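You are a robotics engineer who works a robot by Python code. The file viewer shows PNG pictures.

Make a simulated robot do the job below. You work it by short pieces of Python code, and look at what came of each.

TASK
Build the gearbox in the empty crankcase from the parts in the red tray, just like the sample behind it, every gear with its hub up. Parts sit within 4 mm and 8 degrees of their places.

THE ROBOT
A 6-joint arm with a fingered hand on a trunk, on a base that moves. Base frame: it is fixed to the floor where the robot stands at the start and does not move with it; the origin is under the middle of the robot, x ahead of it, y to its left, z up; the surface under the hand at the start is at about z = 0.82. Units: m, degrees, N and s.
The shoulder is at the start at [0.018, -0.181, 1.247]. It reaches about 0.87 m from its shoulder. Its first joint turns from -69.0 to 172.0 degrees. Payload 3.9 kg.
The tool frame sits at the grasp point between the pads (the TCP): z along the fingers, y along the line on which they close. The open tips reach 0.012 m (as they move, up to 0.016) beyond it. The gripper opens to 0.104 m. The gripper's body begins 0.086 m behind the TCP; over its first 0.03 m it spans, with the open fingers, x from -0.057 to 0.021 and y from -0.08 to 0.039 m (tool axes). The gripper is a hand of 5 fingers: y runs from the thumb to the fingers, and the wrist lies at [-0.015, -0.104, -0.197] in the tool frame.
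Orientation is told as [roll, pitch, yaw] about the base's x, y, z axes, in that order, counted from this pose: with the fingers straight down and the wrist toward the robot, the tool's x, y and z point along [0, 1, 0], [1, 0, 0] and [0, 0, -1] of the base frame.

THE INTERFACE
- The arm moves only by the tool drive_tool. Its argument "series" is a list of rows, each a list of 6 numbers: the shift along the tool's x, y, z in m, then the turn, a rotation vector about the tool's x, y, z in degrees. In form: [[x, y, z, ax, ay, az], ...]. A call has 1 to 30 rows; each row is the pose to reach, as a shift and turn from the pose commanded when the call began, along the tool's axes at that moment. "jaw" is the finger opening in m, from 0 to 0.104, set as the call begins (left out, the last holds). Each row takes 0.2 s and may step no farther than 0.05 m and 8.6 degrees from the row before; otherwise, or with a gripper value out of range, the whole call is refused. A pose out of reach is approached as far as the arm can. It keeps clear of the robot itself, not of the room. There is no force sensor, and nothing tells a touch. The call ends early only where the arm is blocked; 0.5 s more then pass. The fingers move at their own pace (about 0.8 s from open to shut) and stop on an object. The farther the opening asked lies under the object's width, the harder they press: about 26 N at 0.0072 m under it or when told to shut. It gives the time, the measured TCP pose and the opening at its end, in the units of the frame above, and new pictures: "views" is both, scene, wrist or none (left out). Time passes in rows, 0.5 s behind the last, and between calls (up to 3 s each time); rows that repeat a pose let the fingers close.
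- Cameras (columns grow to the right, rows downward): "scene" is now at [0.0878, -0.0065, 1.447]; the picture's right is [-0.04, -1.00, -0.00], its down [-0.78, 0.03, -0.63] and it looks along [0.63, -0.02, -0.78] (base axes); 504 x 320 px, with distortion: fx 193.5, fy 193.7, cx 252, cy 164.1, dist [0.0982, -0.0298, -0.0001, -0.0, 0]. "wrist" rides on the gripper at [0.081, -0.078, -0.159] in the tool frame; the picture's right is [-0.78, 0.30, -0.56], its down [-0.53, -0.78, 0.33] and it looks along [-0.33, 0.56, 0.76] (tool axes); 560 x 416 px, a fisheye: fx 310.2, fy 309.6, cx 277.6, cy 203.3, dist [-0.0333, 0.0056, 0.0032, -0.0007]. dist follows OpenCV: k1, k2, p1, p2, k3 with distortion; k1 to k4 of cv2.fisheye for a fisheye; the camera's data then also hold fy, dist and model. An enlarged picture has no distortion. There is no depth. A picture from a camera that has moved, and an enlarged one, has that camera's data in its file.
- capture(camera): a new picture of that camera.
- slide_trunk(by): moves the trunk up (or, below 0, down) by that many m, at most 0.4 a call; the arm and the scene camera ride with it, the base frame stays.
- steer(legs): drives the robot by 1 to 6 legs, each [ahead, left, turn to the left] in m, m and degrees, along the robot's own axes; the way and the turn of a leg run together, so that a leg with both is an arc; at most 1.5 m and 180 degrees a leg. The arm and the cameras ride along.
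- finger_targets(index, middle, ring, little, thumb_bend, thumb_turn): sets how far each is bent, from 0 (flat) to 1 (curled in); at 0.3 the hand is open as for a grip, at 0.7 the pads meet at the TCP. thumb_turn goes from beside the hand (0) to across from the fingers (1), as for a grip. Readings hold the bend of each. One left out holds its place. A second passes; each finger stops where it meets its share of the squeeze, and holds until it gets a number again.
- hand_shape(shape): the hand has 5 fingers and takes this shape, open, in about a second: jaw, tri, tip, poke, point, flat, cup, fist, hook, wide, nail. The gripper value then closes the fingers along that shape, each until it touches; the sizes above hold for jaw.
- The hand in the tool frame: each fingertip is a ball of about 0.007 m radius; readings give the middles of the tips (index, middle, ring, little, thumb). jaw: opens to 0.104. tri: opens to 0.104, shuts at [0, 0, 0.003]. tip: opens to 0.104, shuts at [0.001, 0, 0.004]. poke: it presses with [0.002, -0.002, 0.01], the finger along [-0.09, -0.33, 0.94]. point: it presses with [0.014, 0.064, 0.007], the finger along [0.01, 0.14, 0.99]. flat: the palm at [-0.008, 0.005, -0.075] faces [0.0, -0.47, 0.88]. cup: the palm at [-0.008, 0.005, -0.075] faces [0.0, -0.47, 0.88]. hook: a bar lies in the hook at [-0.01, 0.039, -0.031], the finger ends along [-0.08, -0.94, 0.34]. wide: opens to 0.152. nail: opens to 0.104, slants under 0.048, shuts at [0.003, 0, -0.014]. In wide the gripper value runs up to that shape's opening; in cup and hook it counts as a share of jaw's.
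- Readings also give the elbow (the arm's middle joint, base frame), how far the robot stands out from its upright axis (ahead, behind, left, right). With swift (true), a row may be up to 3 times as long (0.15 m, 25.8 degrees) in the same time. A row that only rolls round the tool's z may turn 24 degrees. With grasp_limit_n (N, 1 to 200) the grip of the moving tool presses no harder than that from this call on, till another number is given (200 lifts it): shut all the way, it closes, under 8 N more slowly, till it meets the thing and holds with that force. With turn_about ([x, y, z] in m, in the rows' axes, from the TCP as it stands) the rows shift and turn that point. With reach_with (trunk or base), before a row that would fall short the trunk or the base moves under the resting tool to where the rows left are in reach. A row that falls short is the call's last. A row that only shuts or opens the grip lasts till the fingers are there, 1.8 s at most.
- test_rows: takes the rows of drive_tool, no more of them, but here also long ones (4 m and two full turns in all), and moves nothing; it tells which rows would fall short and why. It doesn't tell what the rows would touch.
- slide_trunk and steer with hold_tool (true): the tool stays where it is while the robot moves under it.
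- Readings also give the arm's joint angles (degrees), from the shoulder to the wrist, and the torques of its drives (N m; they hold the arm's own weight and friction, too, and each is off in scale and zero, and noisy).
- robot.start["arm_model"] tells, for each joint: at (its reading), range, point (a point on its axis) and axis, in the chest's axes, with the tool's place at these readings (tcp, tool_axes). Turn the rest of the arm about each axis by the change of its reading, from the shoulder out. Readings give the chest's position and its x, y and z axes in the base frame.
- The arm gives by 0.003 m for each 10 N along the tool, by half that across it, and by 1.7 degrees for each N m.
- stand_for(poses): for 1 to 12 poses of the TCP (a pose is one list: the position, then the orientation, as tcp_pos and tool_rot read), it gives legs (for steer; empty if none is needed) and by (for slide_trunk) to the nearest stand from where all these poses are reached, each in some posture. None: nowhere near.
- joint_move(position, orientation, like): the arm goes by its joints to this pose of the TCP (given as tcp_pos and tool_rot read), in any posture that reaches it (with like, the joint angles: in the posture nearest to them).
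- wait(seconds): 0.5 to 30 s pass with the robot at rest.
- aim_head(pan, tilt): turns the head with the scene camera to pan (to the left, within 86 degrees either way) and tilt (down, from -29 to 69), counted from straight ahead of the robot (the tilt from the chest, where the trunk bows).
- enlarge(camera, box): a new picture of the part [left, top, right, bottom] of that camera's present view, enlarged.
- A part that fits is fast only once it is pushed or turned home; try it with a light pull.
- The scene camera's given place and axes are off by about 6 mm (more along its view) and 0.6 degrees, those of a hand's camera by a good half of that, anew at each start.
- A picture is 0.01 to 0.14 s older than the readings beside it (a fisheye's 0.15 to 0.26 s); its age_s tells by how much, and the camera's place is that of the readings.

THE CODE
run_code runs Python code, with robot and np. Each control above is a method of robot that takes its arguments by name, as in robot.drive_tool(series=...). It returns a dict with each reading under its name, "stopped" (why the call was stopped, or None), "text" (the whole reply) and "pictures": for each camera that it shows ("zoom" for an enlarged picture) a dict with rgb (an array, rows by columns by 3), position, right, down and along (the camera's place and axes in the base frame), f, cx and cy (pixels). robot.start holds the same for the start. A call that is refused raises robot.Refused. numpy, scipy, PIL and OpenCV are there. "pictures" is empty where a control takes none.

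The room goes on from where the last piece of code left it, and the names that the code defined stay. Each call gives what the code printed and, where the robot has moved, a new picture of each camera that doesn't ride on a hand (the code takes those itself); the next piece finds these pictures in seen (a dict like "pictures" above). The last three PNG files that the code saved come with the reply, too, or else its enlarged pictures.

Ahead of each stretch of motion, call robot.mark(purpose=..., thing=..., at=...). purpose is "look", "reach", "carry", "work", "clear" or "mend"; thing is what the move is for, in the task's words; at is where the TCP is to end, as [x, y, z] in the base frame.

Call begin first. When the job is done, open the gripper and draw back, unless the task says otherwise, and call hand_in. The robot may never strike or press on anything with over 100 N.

Request:
begin()

```text
The code runs in /workdir/runs/start0.
t: 0.0
tcp_pos: [0.4987, -0.1866, 1.065]
tool_rot: [0.1, 0.1, 0.0]
grip_width: 0.1035
shape: jaw
bend: [0.3, 0.3, 0.3, 0.3, 0.3, 0.97]
fingertips: [[0.0056, 0.0589, 0.0034], [-0.0107, 0.0586, 0.0035], [-0.0283, 0.0591, -0.0004], [-0.0433, 0.0572, -0.0192], [0.0003, -0.0588, 0.0018]]
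joint angles: [39.5, 19.9, 0.0, 115.1, -158.2, 114.3, -170.9]
joint torques: [18.43, 1.95, -0.64, 2.4, 0.23, -0.86, -0.13]
elbow: [0.2317, -0.295, 1.0174]
trunk travel left (down, up): [-0.351, 0.106]
robot x, y, heading: [0.0028, -0.0032, -0.1]
stands out: [0.575, 0.284, 0.284, 0.36]
chest position: [-0.0198, -0.0029, 1.2475]
chest axes: [[0.9995, 0.0001, -0.0323], [0.0, 1.0, 0.0025], [0.0323, -0.0025, 0.9995]]
head pan, tilt: [-2.0, 49.3]
at 0 s; pictures: scene
```

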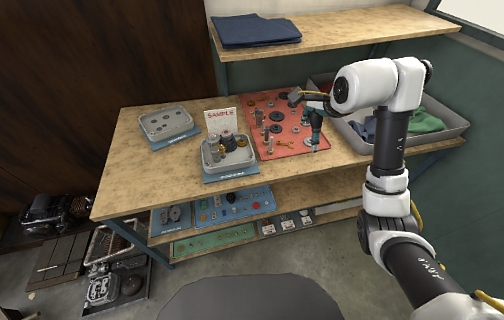

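```python
import numpy as np
from PIL import Image
print(robot.start.keys())
print(robot.start['arm_model'])
for k,v in robot.start['pictures'].items():
    print(k,{a:b for a,b in v.items() if a!='rgb'})
def save(p,name):
    Image.fromarray(p['rgb']).save(name)
z1=robot.enlarge(camera='scene',box=[130,75,340,190])
print(z1['text'])
z1=z1['pictures']['zoom']; print({a:b for a,b in z1.items() if a!='rgb'}, z1['rgb'].shape)
save(z1,'z1.png')
z2=robot.enlarge(camera='scene',box=[190,100,270,185])['pictures']['zoom'];save(z2,'z2.png')
z3=robot.enlarge(camera='scene',box=[235,80,335,165])['pictures']['zoom'];save(z3,'z3.png')
```

```text
dict_keys(['stopped', 'text', 't', 'tcp_pos', 'tool_rot', 'grip_width', 'shape', 'bend', 'fingertips', 'joint angles', 'joint torques', 'elbow', 'trunk travel left (down, up)', 'robot x, y, heading', 'stands out', 'chest position', 'chest axes', 'head pan, tilt', 'pictures', 'arm_model'])
{'at': [39.5, 19.9, 0.0, 115.14, -158.16, 114.26, -170.94], 'range': [[-66.0, 170.0], [-23.0, 147.0], [0.0, 0.0], [2.0, 144.0], [-164.0, 164.0], [-115.0, 115.0], [-172.0, 172.0]], 'point': [[0.0383, -0.1085, 0.0013], [0.0383, -0.1782, 0.0015], [0.0978, -0.2122, -0.0704], [0.2596, -0.2914, -0.2191], [0.3286, -0.2864, -0.1448], [0.4124, -0.1952, 0.0311], [0.4469, -0.1954, -0.0117]], 'axis': [[-0.0001, -1.0, 0.0025], [-0.7708, -0.0015, -0.6371], [0.0, 0.0, 0.0], [-0.2169, -0.9396, 0.2646], [0.4433, 0.1467, 0.8843], [-0.1222, 0.9872, -0.1025], [0.6274, -0.0032, -0.7787]], 'slides': [False, False, False, False, False, False, False], 'tcp': [0.5232, -0.181, -0.1627], 'tool_axes': [[0.0004, 1.0, -0.0038], [0.9995, -0.0003, 0.0324], [0.0324, -0.0038, -0.9995]]}
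scene {'position': array([ 0.0878, -0.0065,  1.447 ]), 'right': array([-0.0354, -0.9994, -0.0013]), 'down': array([-0.7786,  0.0284, -0.6269]), 'along': array([ 0.6266, -0.0212, -0.7791]), 'f': 193.5, 'cx': 252.0, 'cy': 164.1, 'fy': 193.7, 'dist': array([ 0.0982, -0.0298, -0.0001, -0.    ,  0.    ]), 'model': 'radial', 'age_s': 0.019}
wrist {'position': array([ 0.4197, -0.1057,  1.2234]), 'right': array([ 0.2951, -0.777 ,  0.5559]), 'down': array([-0.7781, -0.5331, -0.3322]), 'along': array([ 0.5546, -0.3346, -0.7619]), 'f': 310.2, 'cx': 277.6, 'cy': 203.3, 'fy': 309.6, 'dist': array([-0.0333,  0.0056,  0.0032, -0.0007]), 'model': 'fisheye', 'age_s': 0.214}
2.47 times; it has an f, cx and cy of its own
{'position': array([ 0.0878, -0.0065,  1.447 ]), 'right': array([-0.0354, -0.9994, -0.0013]), 'down': array([-0.7786,  0.0284, -0.6269]), 'along': array([ 0.6266, -0.0212, -0.7791]), 'f': 477.4, 'cx': 291.1, 'cy': 235.2, 'age_s': 0.019} (319, 504, 3)
at 0 s; pictures: z1.png, z2.png, z3.png
```

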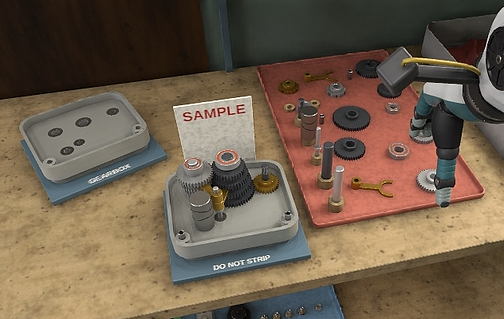

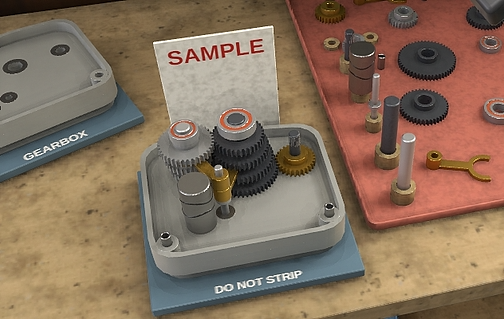

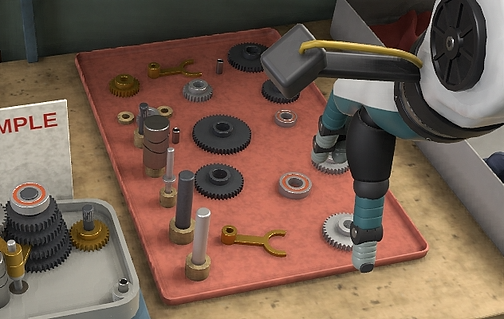

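```python
def zoom(cam,box,name,scale=2):
    p=robot.enlarge(camera=cam,box=box)['pictures']['zoom']
    im=Image.fromarray(p['rgb']); im=im.resize((im.width*scale,im.height*scale),Image.LANCZOS); im.save(name)
    return p
a=zoom('scene',[198,125,262,175],'a.png')
b=zoom('scene',[132,98,204,152],'b.png')
w=robot.capture(camera='wrist')['pictures']['wrist']
Image.fromarray(w['rgb']).resize((1120,832),Image.LANCZOS).save('w.png')
print(a['f'],a['rgb'].shape)
```

```text
1239.4 (319, 504, 3)
at 0 s; pictures: a.png, b.png, w.png
```

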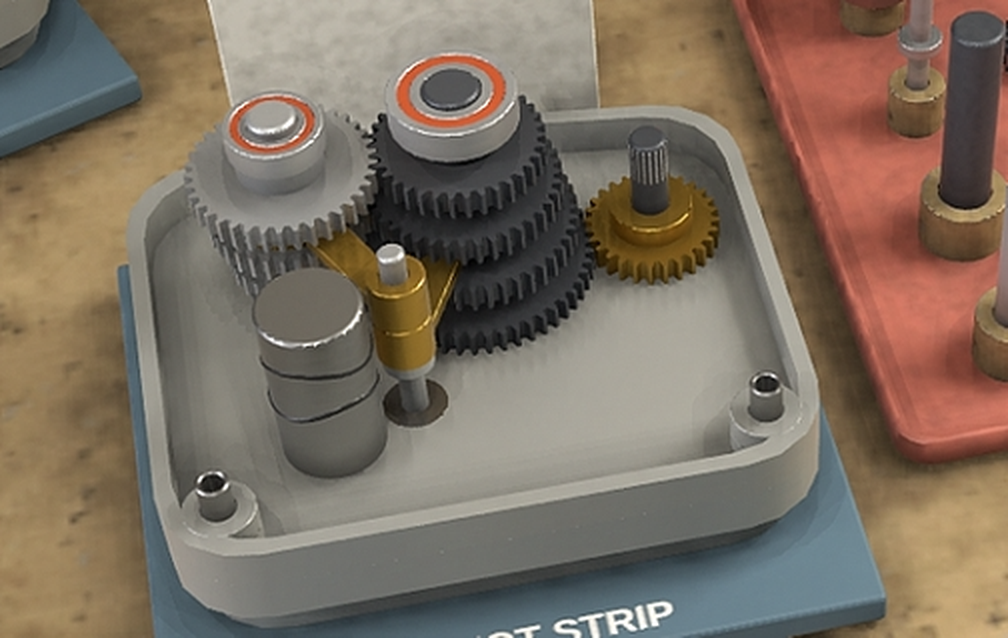

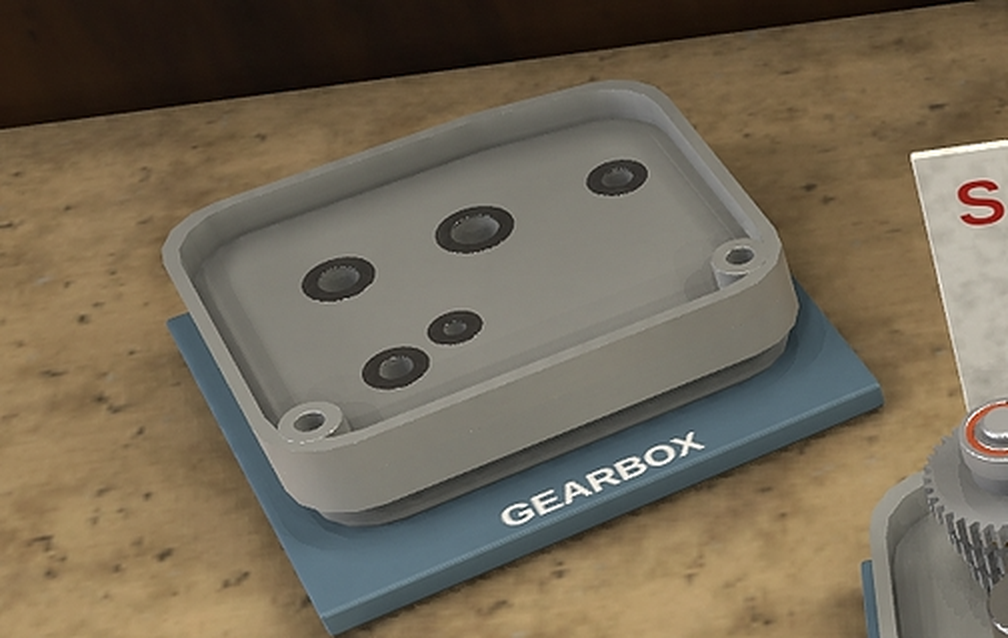

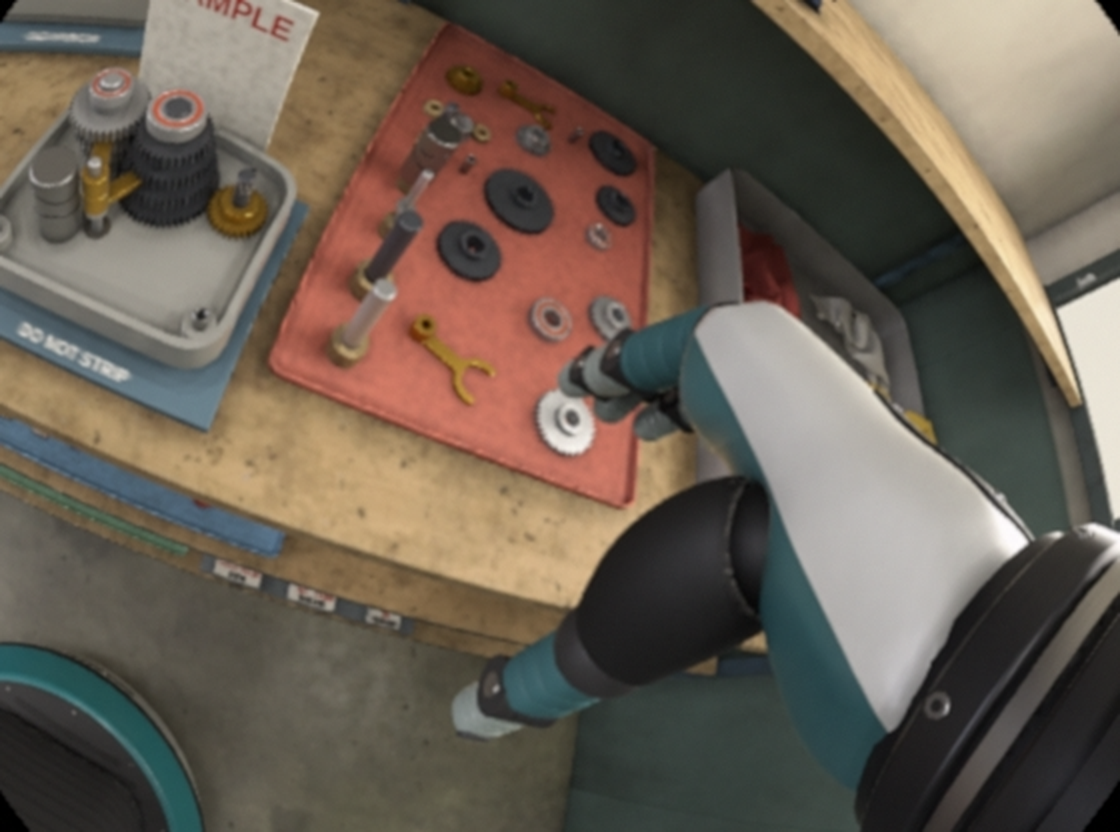

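```python
a=zoom('scene',[240,85,305,126],'a.png')
b=zoom('scene',[245,118,335,165],'b.png')
c=zoom('wrist',[0,20,150,130],'c.png')
```

```text
at 0 s; pictures: a.png, b.png, c.png
```

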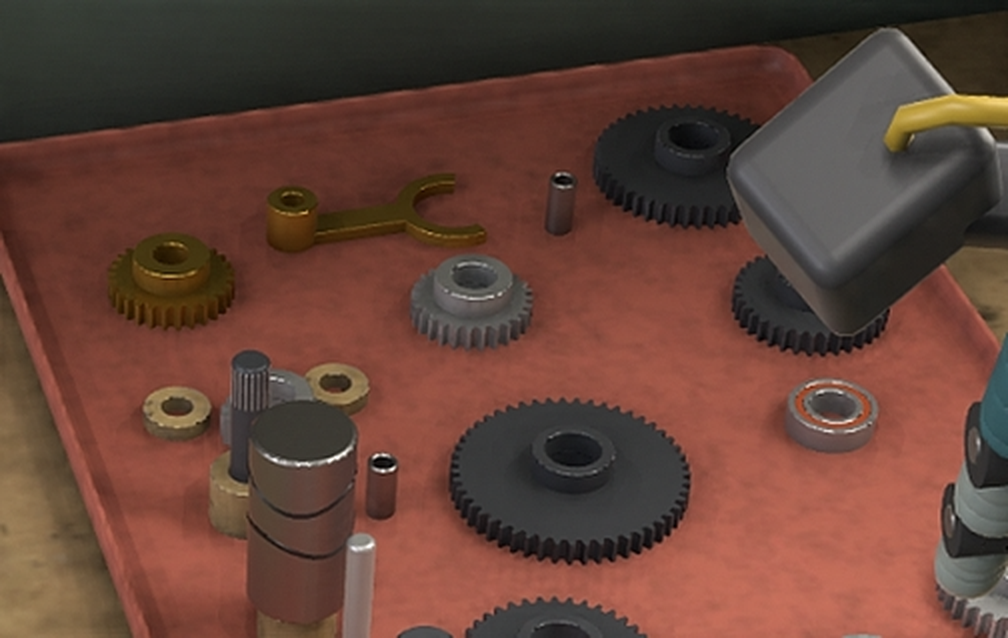

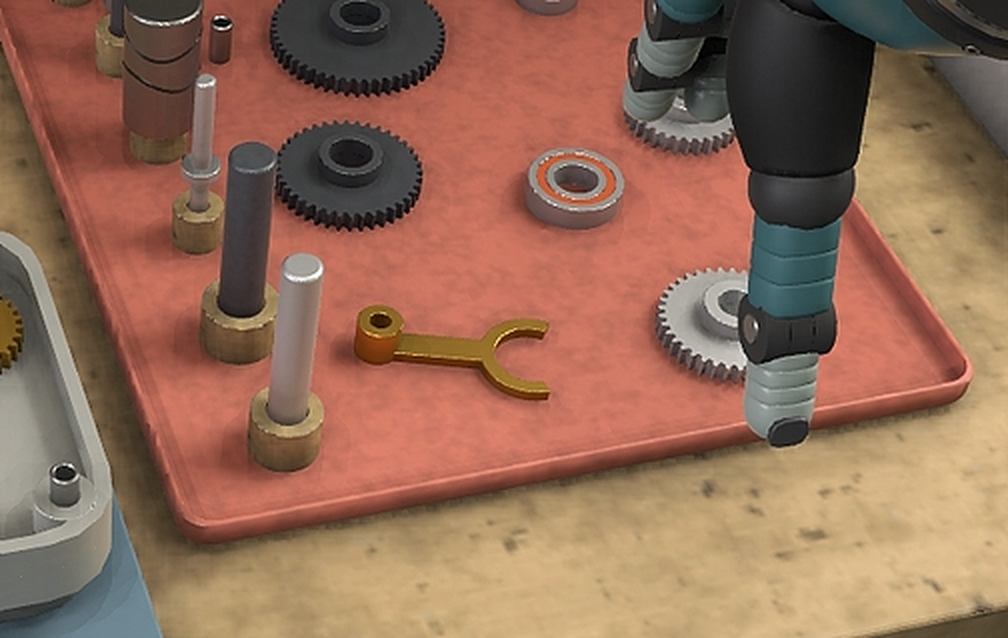

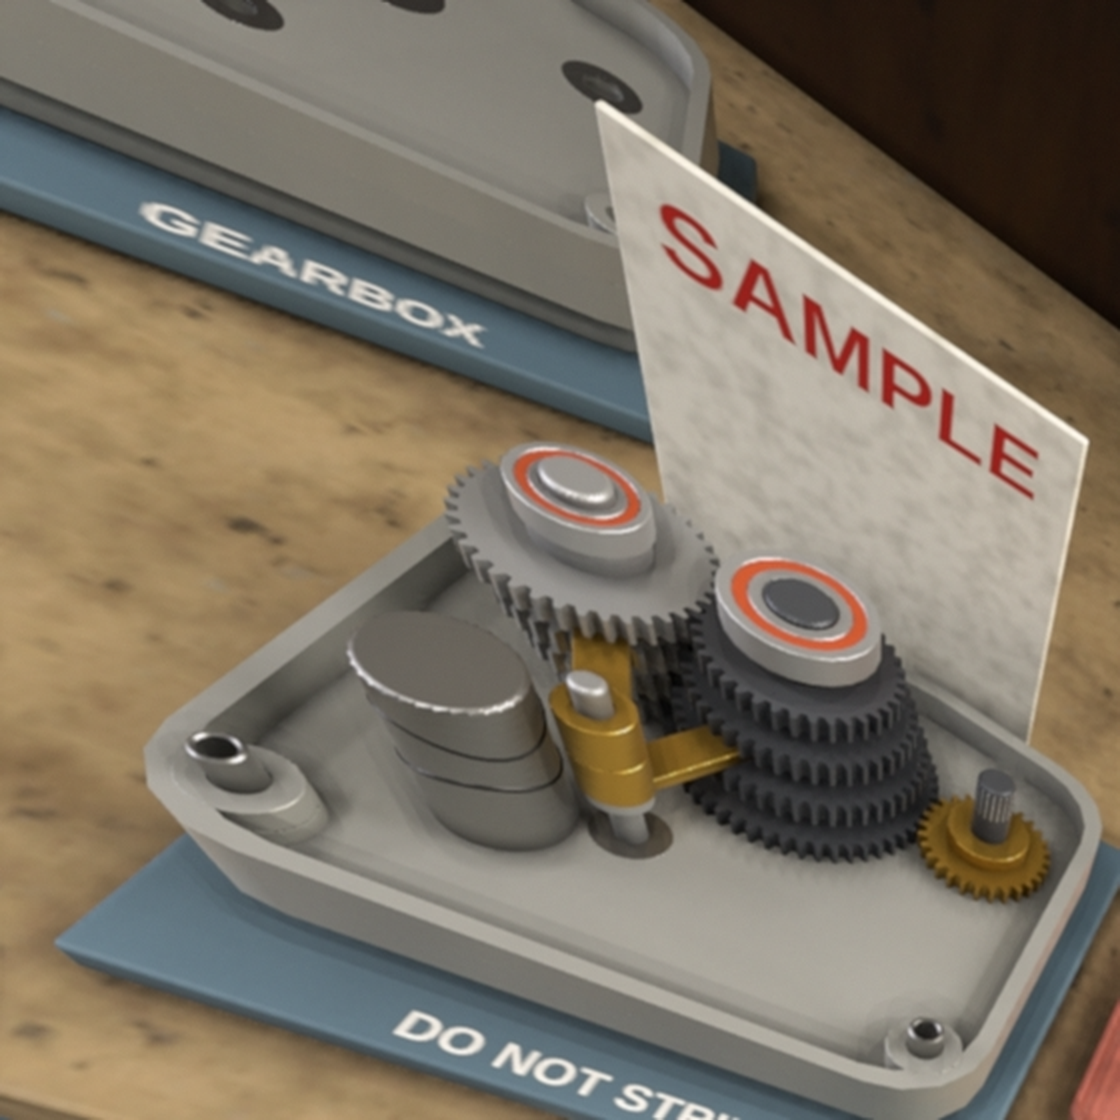

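```python
a=zoom('wrist',[190,20,330,125],'a.png')
b=zoom('wrist',[150,100,330,235],'b.png')
c=zoom('scene',[200,126,252,162],'c.png')
```

```text
at 0 s; pictures: a.png, b.png, c.png
```

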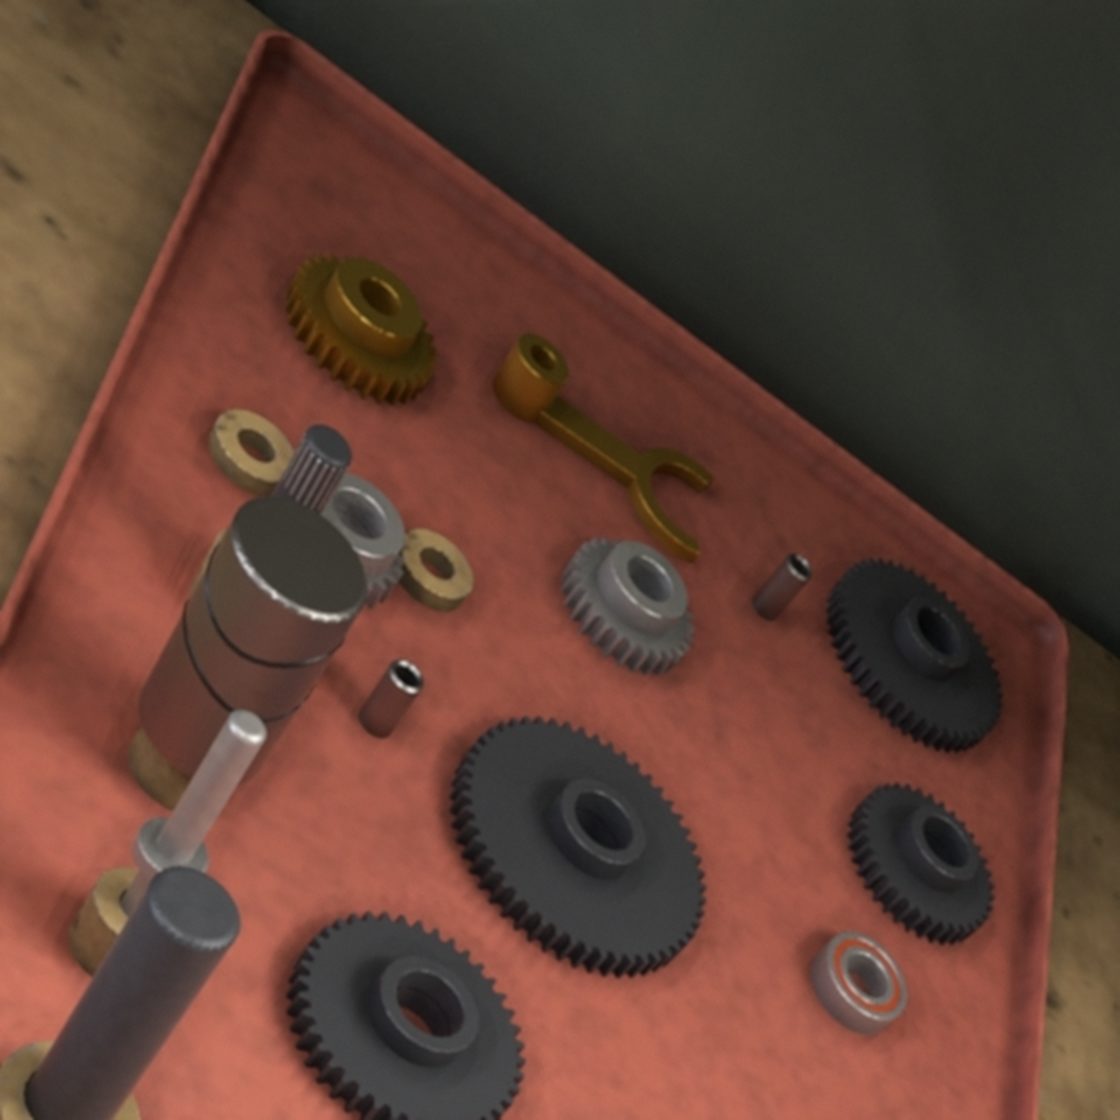

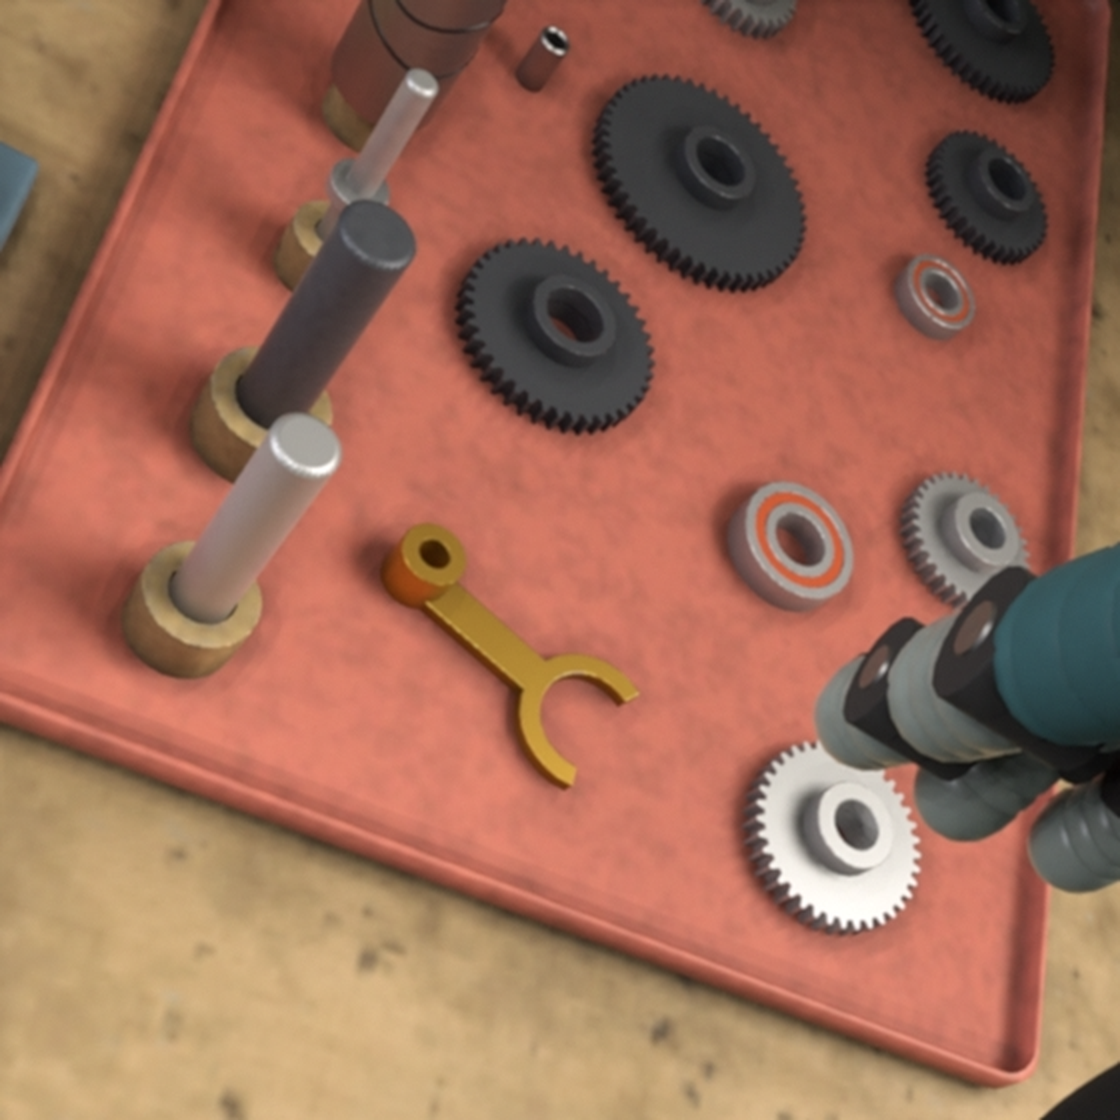

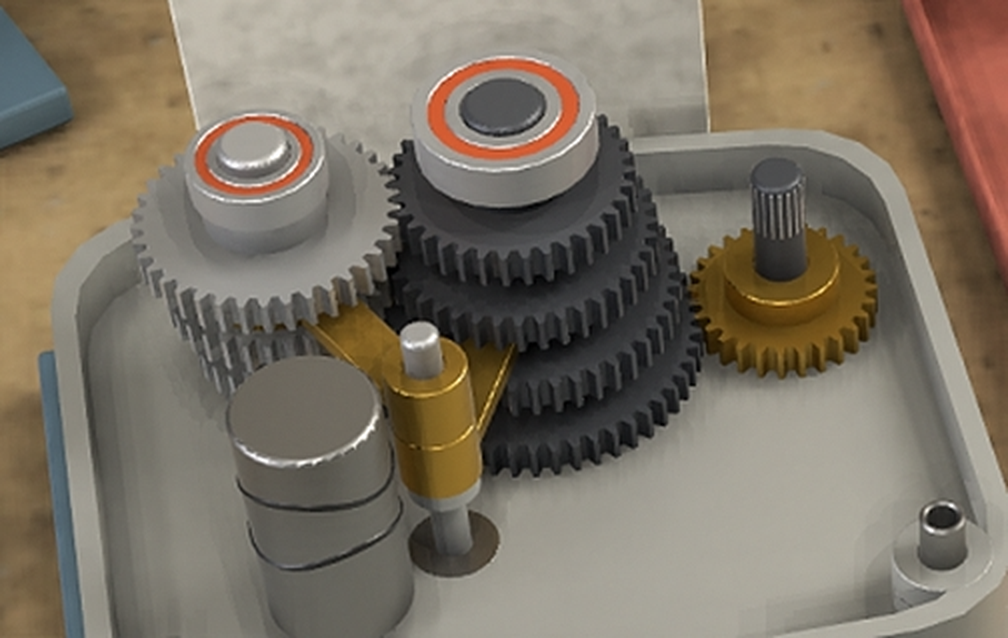

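```python
import cv2, pickle
from scipy.spatial.transform import Rotation as Rot
from scipy.optimize import least_squares
np.set_printoptions(precision=4,suppress=True,linewidth=150)
def camR(p):
    R=np.array([p['right'],p['down'],p['along']],float).T
    U,_,V=np.linalg.svd(R); return U@V
def ray_c(p,uv):
    uv=np.atleast_2d(np.array(uv,float))
    K=np.array([[p['f'],0,p['cx']],[0,p.get('fy',p['f']),p['cy']],[0,0,1.]])
    m=p.get('model')
    if m=='fisheye':
        n=cv2.fisheye.undistortPoints(uv.reshape(-1,1,2),K,np.array(p['dist'],float)).reshape(-1,2)
    elif m=='radial':
        n=cv2.undistortPointsIter(uv.reshape(-1,1,2),K,np.array(p['dist'],float),None,None,(3,50,1e-9)).reshape(-1,2)
    else:
        n=(uv-[p['cx'],p['cy']])/p['f']
    return np.c_[n,np.ones(len(n))]
def ray(p,uv):
    d=ray_c(p,uv)@camR(p).T
    return d/np.linalg.norm(d,axis=1)[:,None]
def onz(p,uv,z):
    d=ray(p,uv); o=np.array(p['position'])
    r=o+d*((z-o[2])/d[:,2])[:,None]
    return r[0] if np.ndim(uv)==1 else r
def proj(p,X):
    X=np.array(X,float); one=X.ndim==1
    c=(np.atleast_2d(X)-p['position'])@camR(p)
    K=np.array([[p['f'],0,p['cx']],[0,p.get('fy',p['f']),p['cy']],[0,0,1.]])
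    m=p.get('model')
    if m=='fisheye':
        u=cv2.fisheye.projectPoints(c.reshape(-1,1,3),np.zeros(3),np.zeros(3),K,np.array(p['dist'],float))[0].reshape(-1,2)
    elif m=='radial':
        u=cv2.projectPoints(c.reshape(-1,1,3),np.zeros(3),np.zeros(3),K,np.array(p['dist'],float))[0].reshape(-1,2)
    else:
        u=c[:,:2]/c[:,2:]*p['f']+[p['cx'],p['cy']]
    return u[0] if one else u
def tri(obs):
    A=np.zeros((3,3));b=np.zeros(3)
    for p,uv in obs:
        d=ray(p,uv)[0];M=np.eye(3)-np.outer(d,d);A+=M;b+=M@p['position']
    X=np.linalg.solve(A,b)
    return X,[np.linalg.norm((np.eye(3)-np.outer(ray(p,uv)[0],ray(p,uv)[0]))@(X-p['position'])) for p,uv in obs]
S0=robot.start['pictures']['scene'];W0=robot.start['pictures']['wrist']
for n,uv in dict(case=(167,125),sample=(228,158),tFL=(262,160),tFR=(330,148),tBL=(240,95),tBR=(298,86),edgeL=(90,220),edgeR=(400,158),backL=(120,108)).items():
    print(n,onz(S0,uv,0.82))
print(tri([(S0,(262,160)),(W0,(137,184))]))
print(tri([(S0,(330,148)),(W0,(315,252))]))
print(tri([(S0,(240,95)),(W0,(224,12))]))
Image.fromarray(S0['rgb']).resize((1512,960),Image.LANCZOS).save('s.png')
import time
```

```text
case [0.8501 0.3799 0.82  ]
sample [0.6291 0.0775 0.82  ]
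tFL [ 0.6127 -0.0666  0.82  ]
tFR [ 0.67   -0.3683  0.82  ]
tBL [1.1025 0.0272 0.82  ]
tBR [ 1.1805 -0.3197  0.82  ]
edgeL [0.3793 0.5085 0.82  ]
edgeR [ 0.6019 -0.6277  0.82  ]
backL [0.9868 0.6424 0.82  ]
(array([ 0.6014, -0.0694,  0.8302]), [np.float64(0.004386947928657125), np.float64(0.0043869479286571715)])
(array([ 0.6533, -0.3611,  0.8433]), [np.float64(0.005676418354786096), np.float64(0.0056764183547861535)])
(array([1.0763, 0.0266, 0.8346]), [np.float64(0.0013946361698444847), np.float64(0.0013946361698445506)])
at 0 s; pictures: s.png
```

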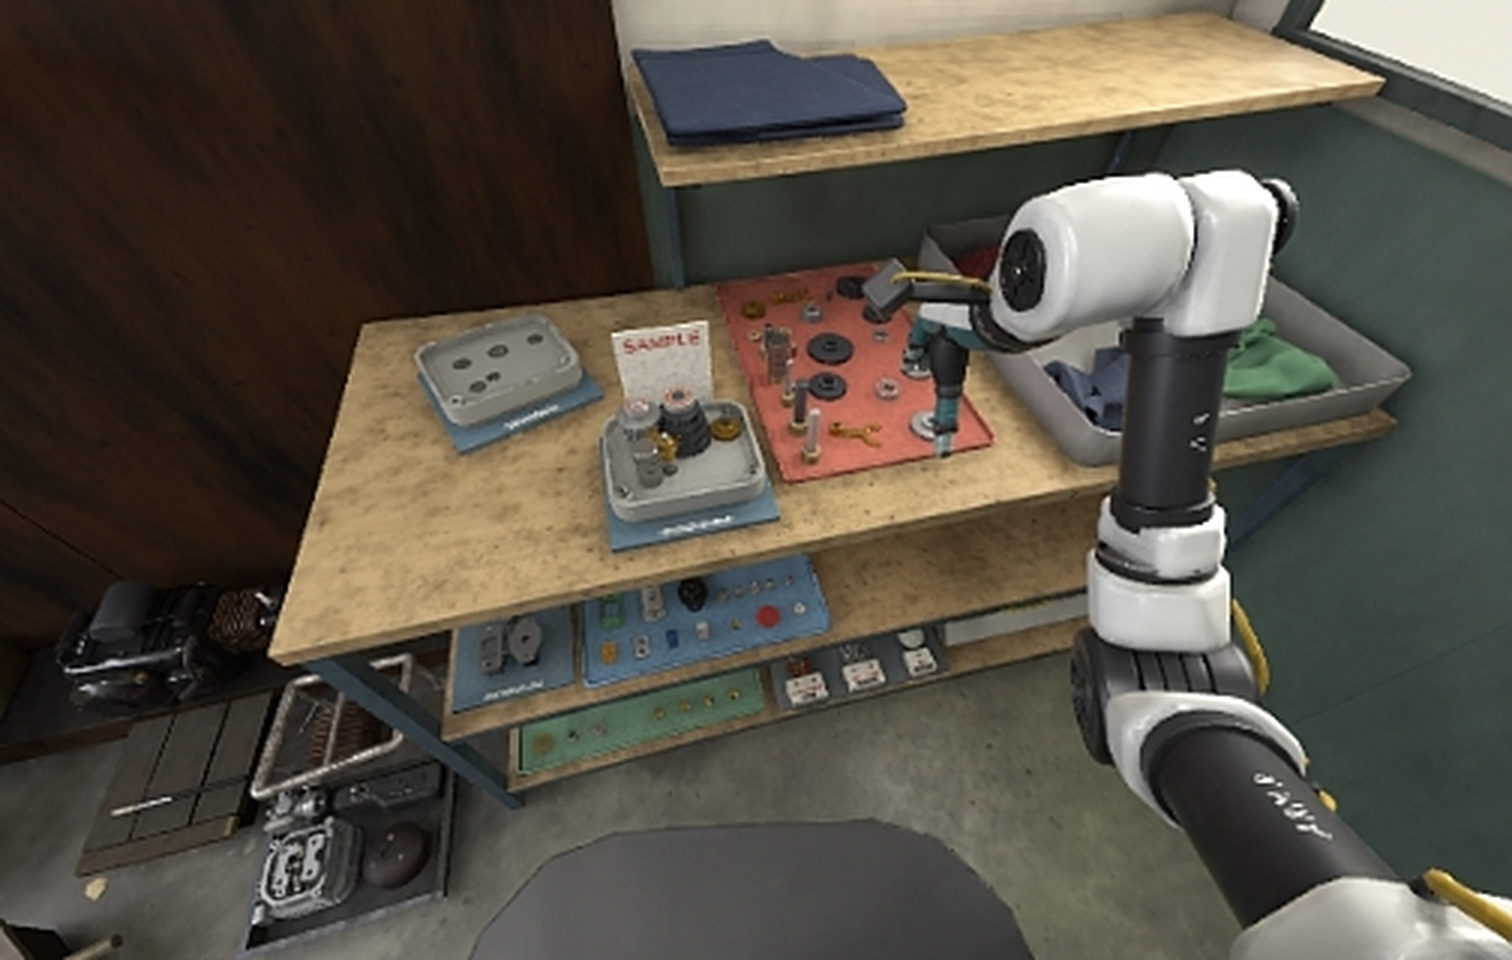

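```python
th=np.radians(11.1); nrm=np.array([np.cos(th),np.sin(th),0]); tan=np.array([-np.sin(th),np.cos(th),0])
def nt(X): return np.array([X@nrm,X@tan,X[2]])
# shelf front edge: planes from both cameras
def plane(p,a,b):
    n=np.cross(ray(p,a)[0],ray(p,b)[0]); n/=np.linalg.norm(n); return n,n@p['position']
n1,d1=plane(S0,(662/3,176/3),(1383/3,82/3))
n2,d2=plane(W0,(800/2,5/2),(1082/2,370/2))
dirv=np.cross(n1,n2);print(dirv/np.linalg.norm(dirv))
P=np.linalg.solve([n1,n2,tan],[d1,d2,-0.4]);print(P,nt(P))
print('corner',nt(onz(S0,(662/3,176/3),P[2])))
for n,uv in dict(case=(167,122),sample=(228,155),brass=(251,103),far=(284,95.5),white=(309,142),post=(226,96),backL=(120,108),edgeL=(90,220)).items():
    print(n,onz(S0,uv,0.825),nt(onz(S0,uv,0.825)))
for poses in ([[0.83,0.37,0.87,0,0,11]],[[1.08,-0.27,0.83,0,0,11]],[[0.83,0.37,0.87,0,0,30],[1.08,-0.27,0.83,0,0,0]],[[0.83,0.37,0.95,0,0,30],[1.08,-0.27,0.83,0,0,0],[0.68,-0.1,0.95,0,0,11]]):
    r=robot.stand_for(poses=poses);print(r['text'])
```

```text
[ 0.0729 -0.9958  0.0549]
[ 0.7999 -0.2507  1.1705] [ 0.7367 -0.4     1.1705]
corner [ 0.7339 -0.0741  1.1705]
case [0.8664 0.3818 0.825 ] [0.9237 0.2078 0.825 ]
sample [0.6417 0.0775 0.825 ] [ 0.6446 -0.0475  0.825 ]
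brass [ 1.0158 -0.0331  0.825 ] [ 0.9904 -0.228   0.825 ]
far [ 1.0787 -0.2219  0.825 ] [ 1.0158 -0.4255  0.825 ]
white [ 0.7059 -0.2839  0.825 ] [ 0.6381 -0.4145  0.825 ]
post [1.0866 0.106  0.825 ] [ 1.0867 -0.1052  0.825 ]
backL [0.9796 0.6372 0.825 ] [1.084  0.4367 0.825 ]
edgeL [0.377  0.5044 0.825 ] [0.467  0.4224 0.825 ]
legs: [[0.15, 0.15, 0.0], [0.0, 0.0, 30.0]]
by: -0.3
legs: [[0.225, -0.15, 0.0], [0.0, 0.0, 30.0]]
by: -0.3
legs: None
by: None
legs: None
by: None
at 0 s; pictures: scene
```

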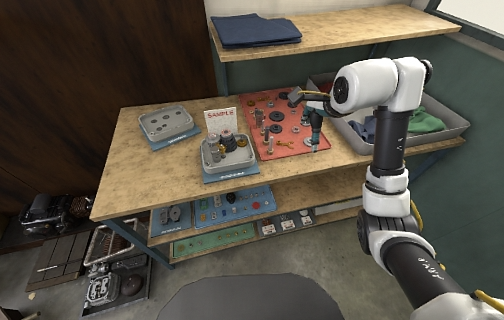

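```python
AM=robot.start['arm_model']
R0=np.array([[0,1,0],[1,0,0],[0,0,-1.]]).T
def rpy2R(o): return Rot.from_euler('xyz',o,degrees=True).as_matrix()@R0
def R2rpy(R): return Rot.from_matrix(R@R0.T).as_euler('xyz',degrees=True)
def orth(M):
    U,_,V=np.linalg.svd(np.array(M,float));return U@V
JP=np.array(AM['point']);JA=np.array(AM['axis']);Q0=np.array(AM['at']);QR=np.array(AM['range'])
TT=np.array(AM['tcp']);TR=orth(np.array(AM['tool_axes']).T)
ACT=[0,1,3,4,5,6]
def fk(q,pts=False):
    R=np.eye(3);t=np.zeros(3);P=[];AX=[]
    for i in ACT:
        P.append(R@JP[i]+t);AX.append(R@JA[i]/np.linalg.norm(JA[i]))
        Ri=Rot.from_rotvec(JA[i]/np.linalg.norm(JA[i])*np.radians(q[i]-Q0[i])).as_matrix()
        t=R@(JP[i]-Ri@JP[i])+t;R=R@Ri
    if pts: return R@TT+t,R@TR,np.array(P),np.array(AX)
    return R@TT+t,R@TR
def chest(r): return np.array(r['chest position']),orth(np.array(r['chest axes']).T)
cp,cR=chest(robot.start)
p,R=fk(robot.start['joint angles']);print(cp+cR@p,R2rpy(cR@R))
def rows_to(p0,R0_,p1,R1):
    return list(R0_.T@(np.array(p1)-p0))+list(Rot.from_matrix(R0_.T@R1).as_rotvec(degrees=True))
p0=np.array(robot.start['tcp_pos']);Rs=rpy2R(robot.start['tool_rot'])
for x in [0.7,0.75,0.8,0.85,0.9,0.95,1.0]:
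    r=robot.test_rows(series=[rows_to(p0,Rs,[x,-0.18,0.84],rpy2R([0,0,0]))]);print(x,r['text'])
print(r.keys())
```

```text
[ 0.4979 -0.1836  1.0673] [-0.0663  0.0656 -0.0973]
0.7 would fall short: row 1 (row 1: joint 6 at its end (1 is at the shoulder); short by 0.27 m and 1.0 degrees; another posture of the arm reaches the last pose; with reach_with the robot looks for a place from which the rows are in reach)
fingertips at the last pose, as now bent (base frame): [[0.758, -0.173, 0.839], [0.759, -0.19, 0.838], [0.759, -0.207, 0.842], [0.756, -0.222, 0.861], [0.641, -0.179, 0.84]]
0.75 would fall short: row 1 (row 1: joint 6 at its end (1 is at the shoulder); short by 0.303 m and 1.0 degrees; the last pose is in reach with the trunk moved by -0.15 m; with reach_with the robot looks for a place from which the rows are in reach)
fingertips at the last pose, as now bent (base frame): [[0.808, -0.173, 0.839], [0.809, -0.19, 0.838], [0.809, -0.207, 0.842], [0.806, -0.222, 0.861], [0.691, -0.179, 0.84]]
0.8 would fall short: row 1 (row 1: joint 6 at its end (1 is at the shoulder); short by 0.343 m and 1.0 degrees; the last pose is in reach with the trunk moved by -0.3 m; with reach_with the robot looks for a place from which the rows are in reach)
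fingertips at the last pose, as now bent (base frame): [[0.858, -0.173, 0.839], [0.859, -0.19, 0.838], [0.859, -0.207, 0.842], [0.856, -0.222, 0.861], [0.741, -0.179, 0.84]]
0.85 would fall short: row 1 (row 1: joint 6 at its end (1 is at the shoulder); short by 0.392 m and 1.0 degrees; the last pose is in reach with the trunk moved by -0.35 m; with reach_with the robot looks for a place from which the rows are in reach)
fingertips at the last pose, as now bent (base frame): [[0.908, -0.173, 0.84], [0.909, -0.19, 0.839], [0.909, -0.207, 0.843], [0.906, -0.222, 0.862], [0.791, -0.179, 0.84]]
0.9 would fall short: row 1 (row 1: joint 6 at its end (1 is at the shoulder); short by 0.435 m and 1.0 degrees; no clear posture reaches the last pose from here; it does with the base 0.1 m ahead and 0.0 to the left and the trunk moved by -0.3; with reach_with the robot looks for a place from which the rows are in reach)
fingertips at the last pose, as now bent (base frame): [[0.958, -0.173, 0.84], [0.959, -0.19, 0.839], [0.959, -0.207, 0.843], [0.956, -0.222, 0.862], [0.841, -0.179, 0.84]]
0.95 would fall short: row 1 (row 1: joint 6 at its end (1 is at the shoulder); short by 0.481 m and 0.0 degrees; no clear posture reaches the last pose from here; it does with the base 0.2 m ahead and 0.0 to the left and the trunk moved by -0.15; with reach_with the robot looks for a place from which the rows are in reach)
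fingertips at the last pose, as now bent (base frame): [[1.008, -0.173, 0.84], [1.009, -0.19, 0.839], [1.009, -0.207, 0.843], [1.006, -0.222, 0.862], [0.891, -0.179, 0.841]]
1.0 would fall short: row 1 (row 1: joint 6 at its end (1 is at the shoulder); short by 0.526 m and 1.0 degrees; no clear posture reaches the last pose from here; it does with the base 0.2 m ahead and 0.0 to the left and the trunk moved by -0.3; with reach_with the robot looks for a place from which the rows are in reach)
fingertips at the last pose, as now bent (base frame): [[1.058, -0.173, 0.84], [1.059, -0.19, 0.839], [1.059, -0.207, 0.843], [1.056, -0.222, 0.862], [0.941, -0.179, 0.841]]
dict_keys(['stopped', 'text', 'would fall short', 'fingertips at the last pose, as now bent (base frame)', 'pictures'])
at 0 s; pictures: scene
```

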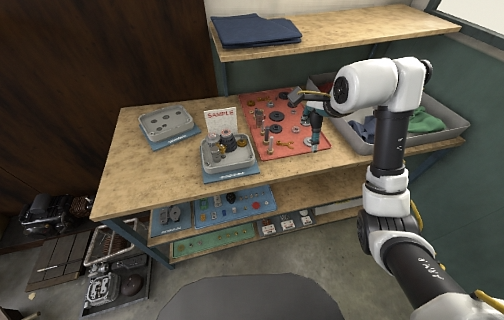

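```python
sa=zoom('scene',[200,10,350,105],'a.png')
sb=zoom('scene',[350,0,504,98],'b.png')
sc=zoom('wrist',[360,0,560,220],'c.png')
```

```text
at 0 s; pictures: a.png, b.png, c.png
```

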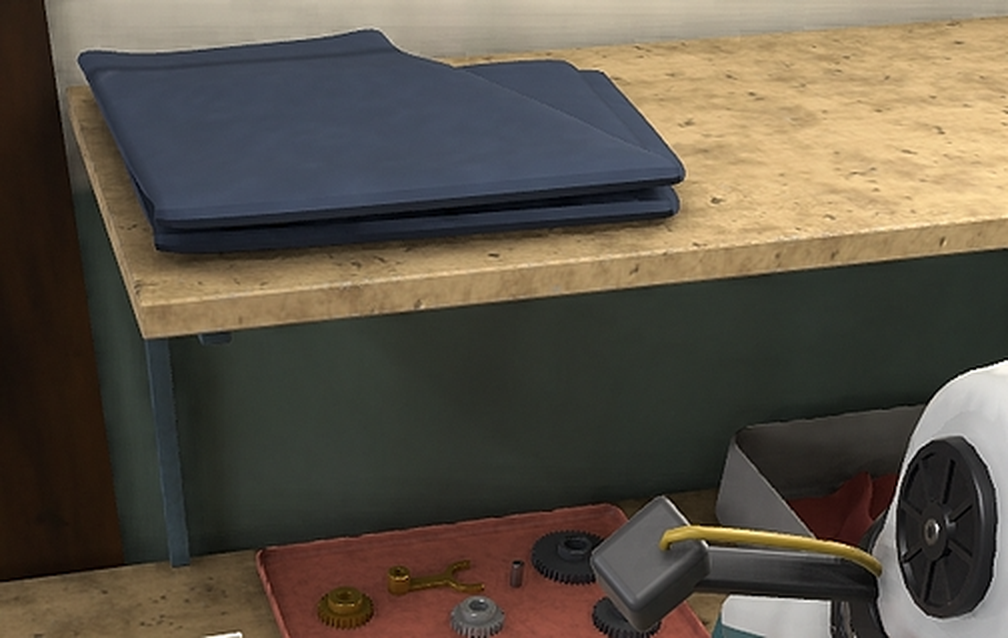

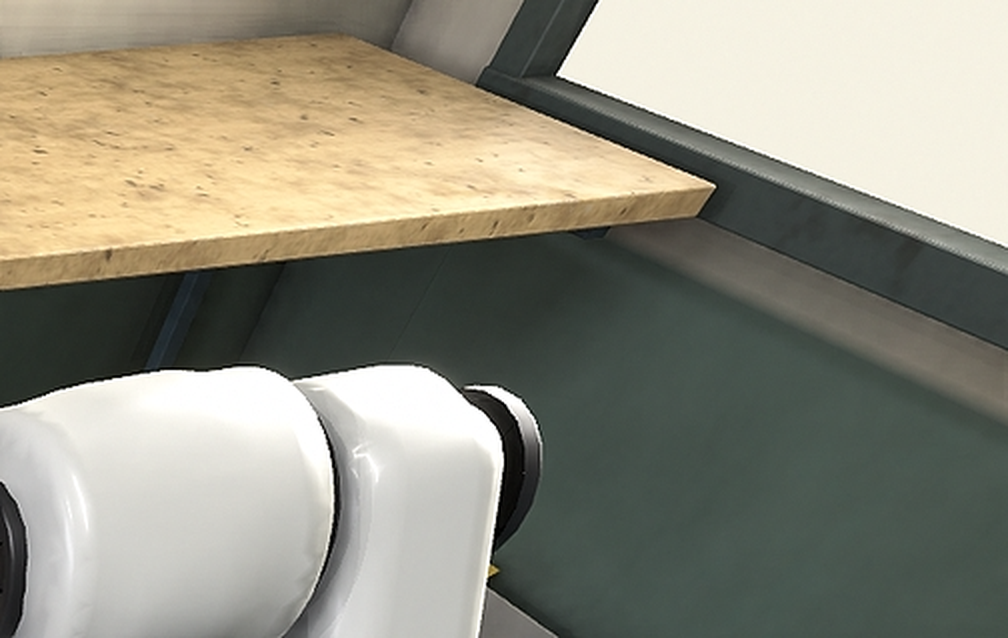

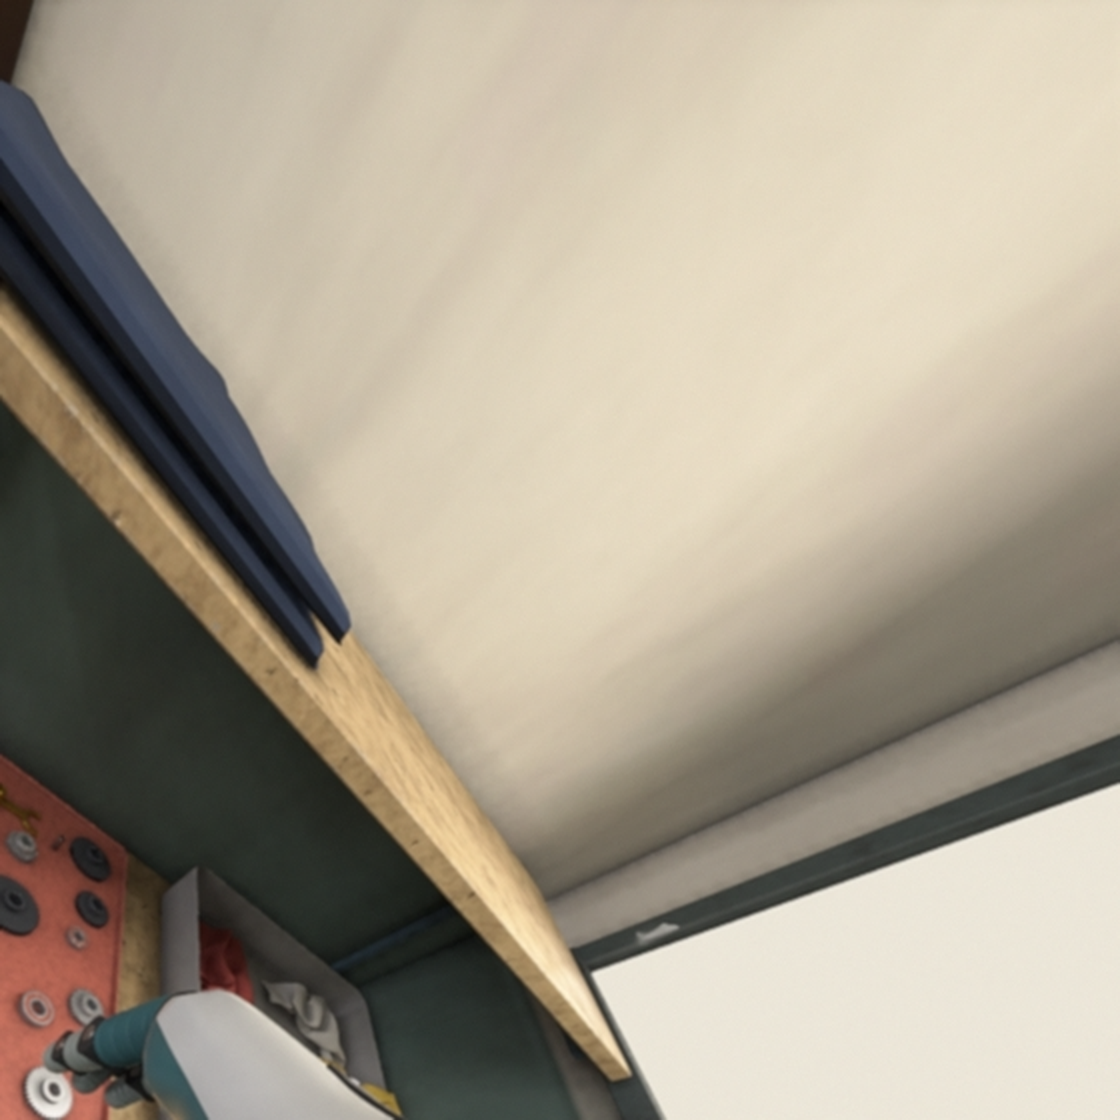

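```python
def U(u,v,s=2): return ((u+0.5)/s-0.5,(v+0.5)/s-0.5)
X,e=tri([(sb,U(717,187)),(sc,U(632,1075))]);print(X,nt(X),e)
X2,e=tri([(sb,U(697,216)),(sc,U(611,1080))]);print(X2,nt(X2),e)
print(nt(onz(sa,U(143,305),X[2])),nt(onz(sa,U(145,339),X2[2])),nt(onz(sa,U(67,87),X[2])))
X,e=tri([(sa,U(683,178)),(sc,U(349,628))]);print(X,nt(X),e)
X,e=tri([(sa,U(677,212)),(sc,U(317,665))]);print(X,nt(X),e)
X,e=tri([(sa,U(737,429)),(sc,U(198,868))]);print('bin',X,nt(X),e)
print(nt(onz(sa,U(180,566),0.82)))
for z in (1.15,1.16,1.17,1.18): print(z,nt(onz(sc,U(0,395),z)),nt(onz(sc,U(611,1080),z)),nt(onz(sa,U(145,339),z)),nt(onz(sb,U(697,216),z)))
```

```text
[ 0.9325 -0.8066  1.164 ] [ 0.7598 -0.971   1.164 ] [np.float64(0.00014429649973446746), np.float64(0.00014429649973447586)]
[ 0.9351 -0.8095  1.1475] [ 0.7618 -0.9744  1.1475] [np.float64(0.0007820275040813988), np.float64(0.0007820275040816663)]
[ 0.7613 -0.077   1.164 ] [ 0.7627 -0.0761  1.1475] [ 1.0808 -0.0712  1.164 ]
[ 0.8443 -0.203   1.1869] [ 0.7894 -0.3618  1.1869] [np.float64(0.0011129324491355478), np.float64(0.001112932449135615)]
[ 0.8658 -0.2095  1.1632] [ 0.8093 -0.3722  1.1632] [np.float64(0.002066294728978055), np.float64(0.0020662947289781133)]
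bin [ 1.1755 -0.3751  0.8788] [ 1.0813 -0.5944  0.8788] [np.float64(0.004984643769084819), np.float64(0.004984643769084762)]
[ 1.0849 -0.1078  0.82  ]
1.15 [ 0.7323 -0.1559  1.15  ] [ 0.7465 -0.9431  1.15  ] [ 0.7571 -0.0757  1.15  ] [ 0.7579 -0.9682  1.15  ]
1.16 [ 0.6859 -0.1598  1.16  ] [ 0.6982 -0.8398  1.16  ] [ 0.7345 -0.0739  1.16  ] [ 0.7353 -0.9364  1.16  ]
1.17 [ 0.6394 -0.1637  1.17  ] [ 0.6498 -0.7364  1.17  ] [ 0.7118 -0.0722  1.17  ] [ 0.7126 -0.9045  1.17  ]
1.18 [ 0.593  -0.1676  1.18  ] [ 0.6014 -0.6331  1.18  ] [ 0.6892 -0.0704  1.18  ] [ 0.69   -0.8727  1.18  ]
at 0 s; pictures: none, as the robot has not moved
```

```python
print('leg foot',nt(onz(S0,(517/3,806/3),0)))
sa=zoom('scene',[80,180,280,290],'a.png')
sb=zoom('wrist',[0,180,330,416],'b.png')
def ik(pc,Rc,q0,it=60):
    q=np.array(q0,float)
    for k in range(it):
        p,R,P,A=fk(q,True)
        e=np.r_[pc-p,Rot.from_matrix(Rc@R.T).as_rotvec()*0.3]
        if np.linalg.norm(e)<1e-5: break
        J=np.vstack([np.cross(A,p-P).T,A.T*0.3])
        dq=np.degrees(np.linalg.solve(J.T@J+1e-5*np.eye(6),J.T@e))
        m=np.abs(dq).max()
        if m>15: dq*=15/m
        q[ACT]+=dq
        q[3]=max(q[3],-10)
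    return q,np.linalg.norm(e)
def fromnt(n,t,z): return nrm*n+tan*t+np.array([0,0,z])
def chest_at(n,t,h,by=0):
    Rz=Rot.from_euler('z',h,degrees=True).as_matrix()
    return fromnt(n,t,0)+Rz@np.array([-0.0226,0.0003,1.2475+by]),Rz@cR
def ikw(ch,p,rpy,q0=(60,20,0,70,20,-70,10)):
    c,C=ch
    q,e=ik(C.T@(p-c),C.T@rpy2R(rpy),q0)
    _,_,P,_=fk(q,True)
    return q,e,(P@C.T+c)
for h,n,t in [(11,0.18,-0.1),(41,0.18,-0.15),(56,0.18,-0.1),(41,0.18,0.1),(41,0.18,0.2),(11,0.18,0.3)]:
    ch=chest_at(n,t,h)
    print('stand',h,n,t)
    for name,P_,yaw in [('far',(1.016,-0.425,0.835),0),('brass',(0.99,-0.228,0.835),11),('mid',(0.82,-0.3,0.835),0),('white',(0.638,-0.41,0.835),-10),('case',(0.92,0.21,0.86),32),('caseH',(0.92,0.21,0.96),32)]:
        q,e,P=ikw(ch,fromnt(*P_),[0,0,yaw])
        if e<1e-3: print('  ',name,q.round(0),'elbow',nt(P[2]).round(2))
```

```text
leg foot [0.4854 0.4193 0.    ]
stand 11 0.18 -0.1
   mid [ 37.  -5.   0.  65. -13. -65.  14.] elbow [ 0.41 -0.25  1.  ]
   white [  6.  11.   0. 110.  -3. -79.  23.] elbow [ 0.25 -0.34  0.92]
stand 41 0.18 -0.15
   mid [ 11.  28.   0.  94.   3. -76.  43.] elbow [ 0.43 -0.39  0.96]
stand 56 0.18 -0.1
   brass [ 30.  43.   0.  53.  22. -54.  26.] elbow [ 0.57 -0.28  1.05]
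stand 41 0.18 0.1
   mid [-27.  75.   0.  84.  41. -34.  61.] elbow [ 0.43 -0.33  1.16]
   case [ 52.   3.   0.  44.  -3. -57.   8.] elbow [0.53 0.07 1.06]
   caseH [ 56.   4.   0.  56.  -2. -73.   7.] elbow [0.54 0.08 1.08]
stand 41 0.18 0.2
   case [ 43.  14.   0.  60.   9. -65.   2.] elbow [0.52 0.1  1.02]
   caseH [ 48.  15.   0.  70.  10. -80.   3.] elbow [0.54 0.1  1.05]
stand 11 0.18 0.3
   caseH [ 76.  -9.   0.  18.   7. -56. -15.] elbow [0.52 0.17 1.19]
at 0 s; pictures: a.png, b.png
```

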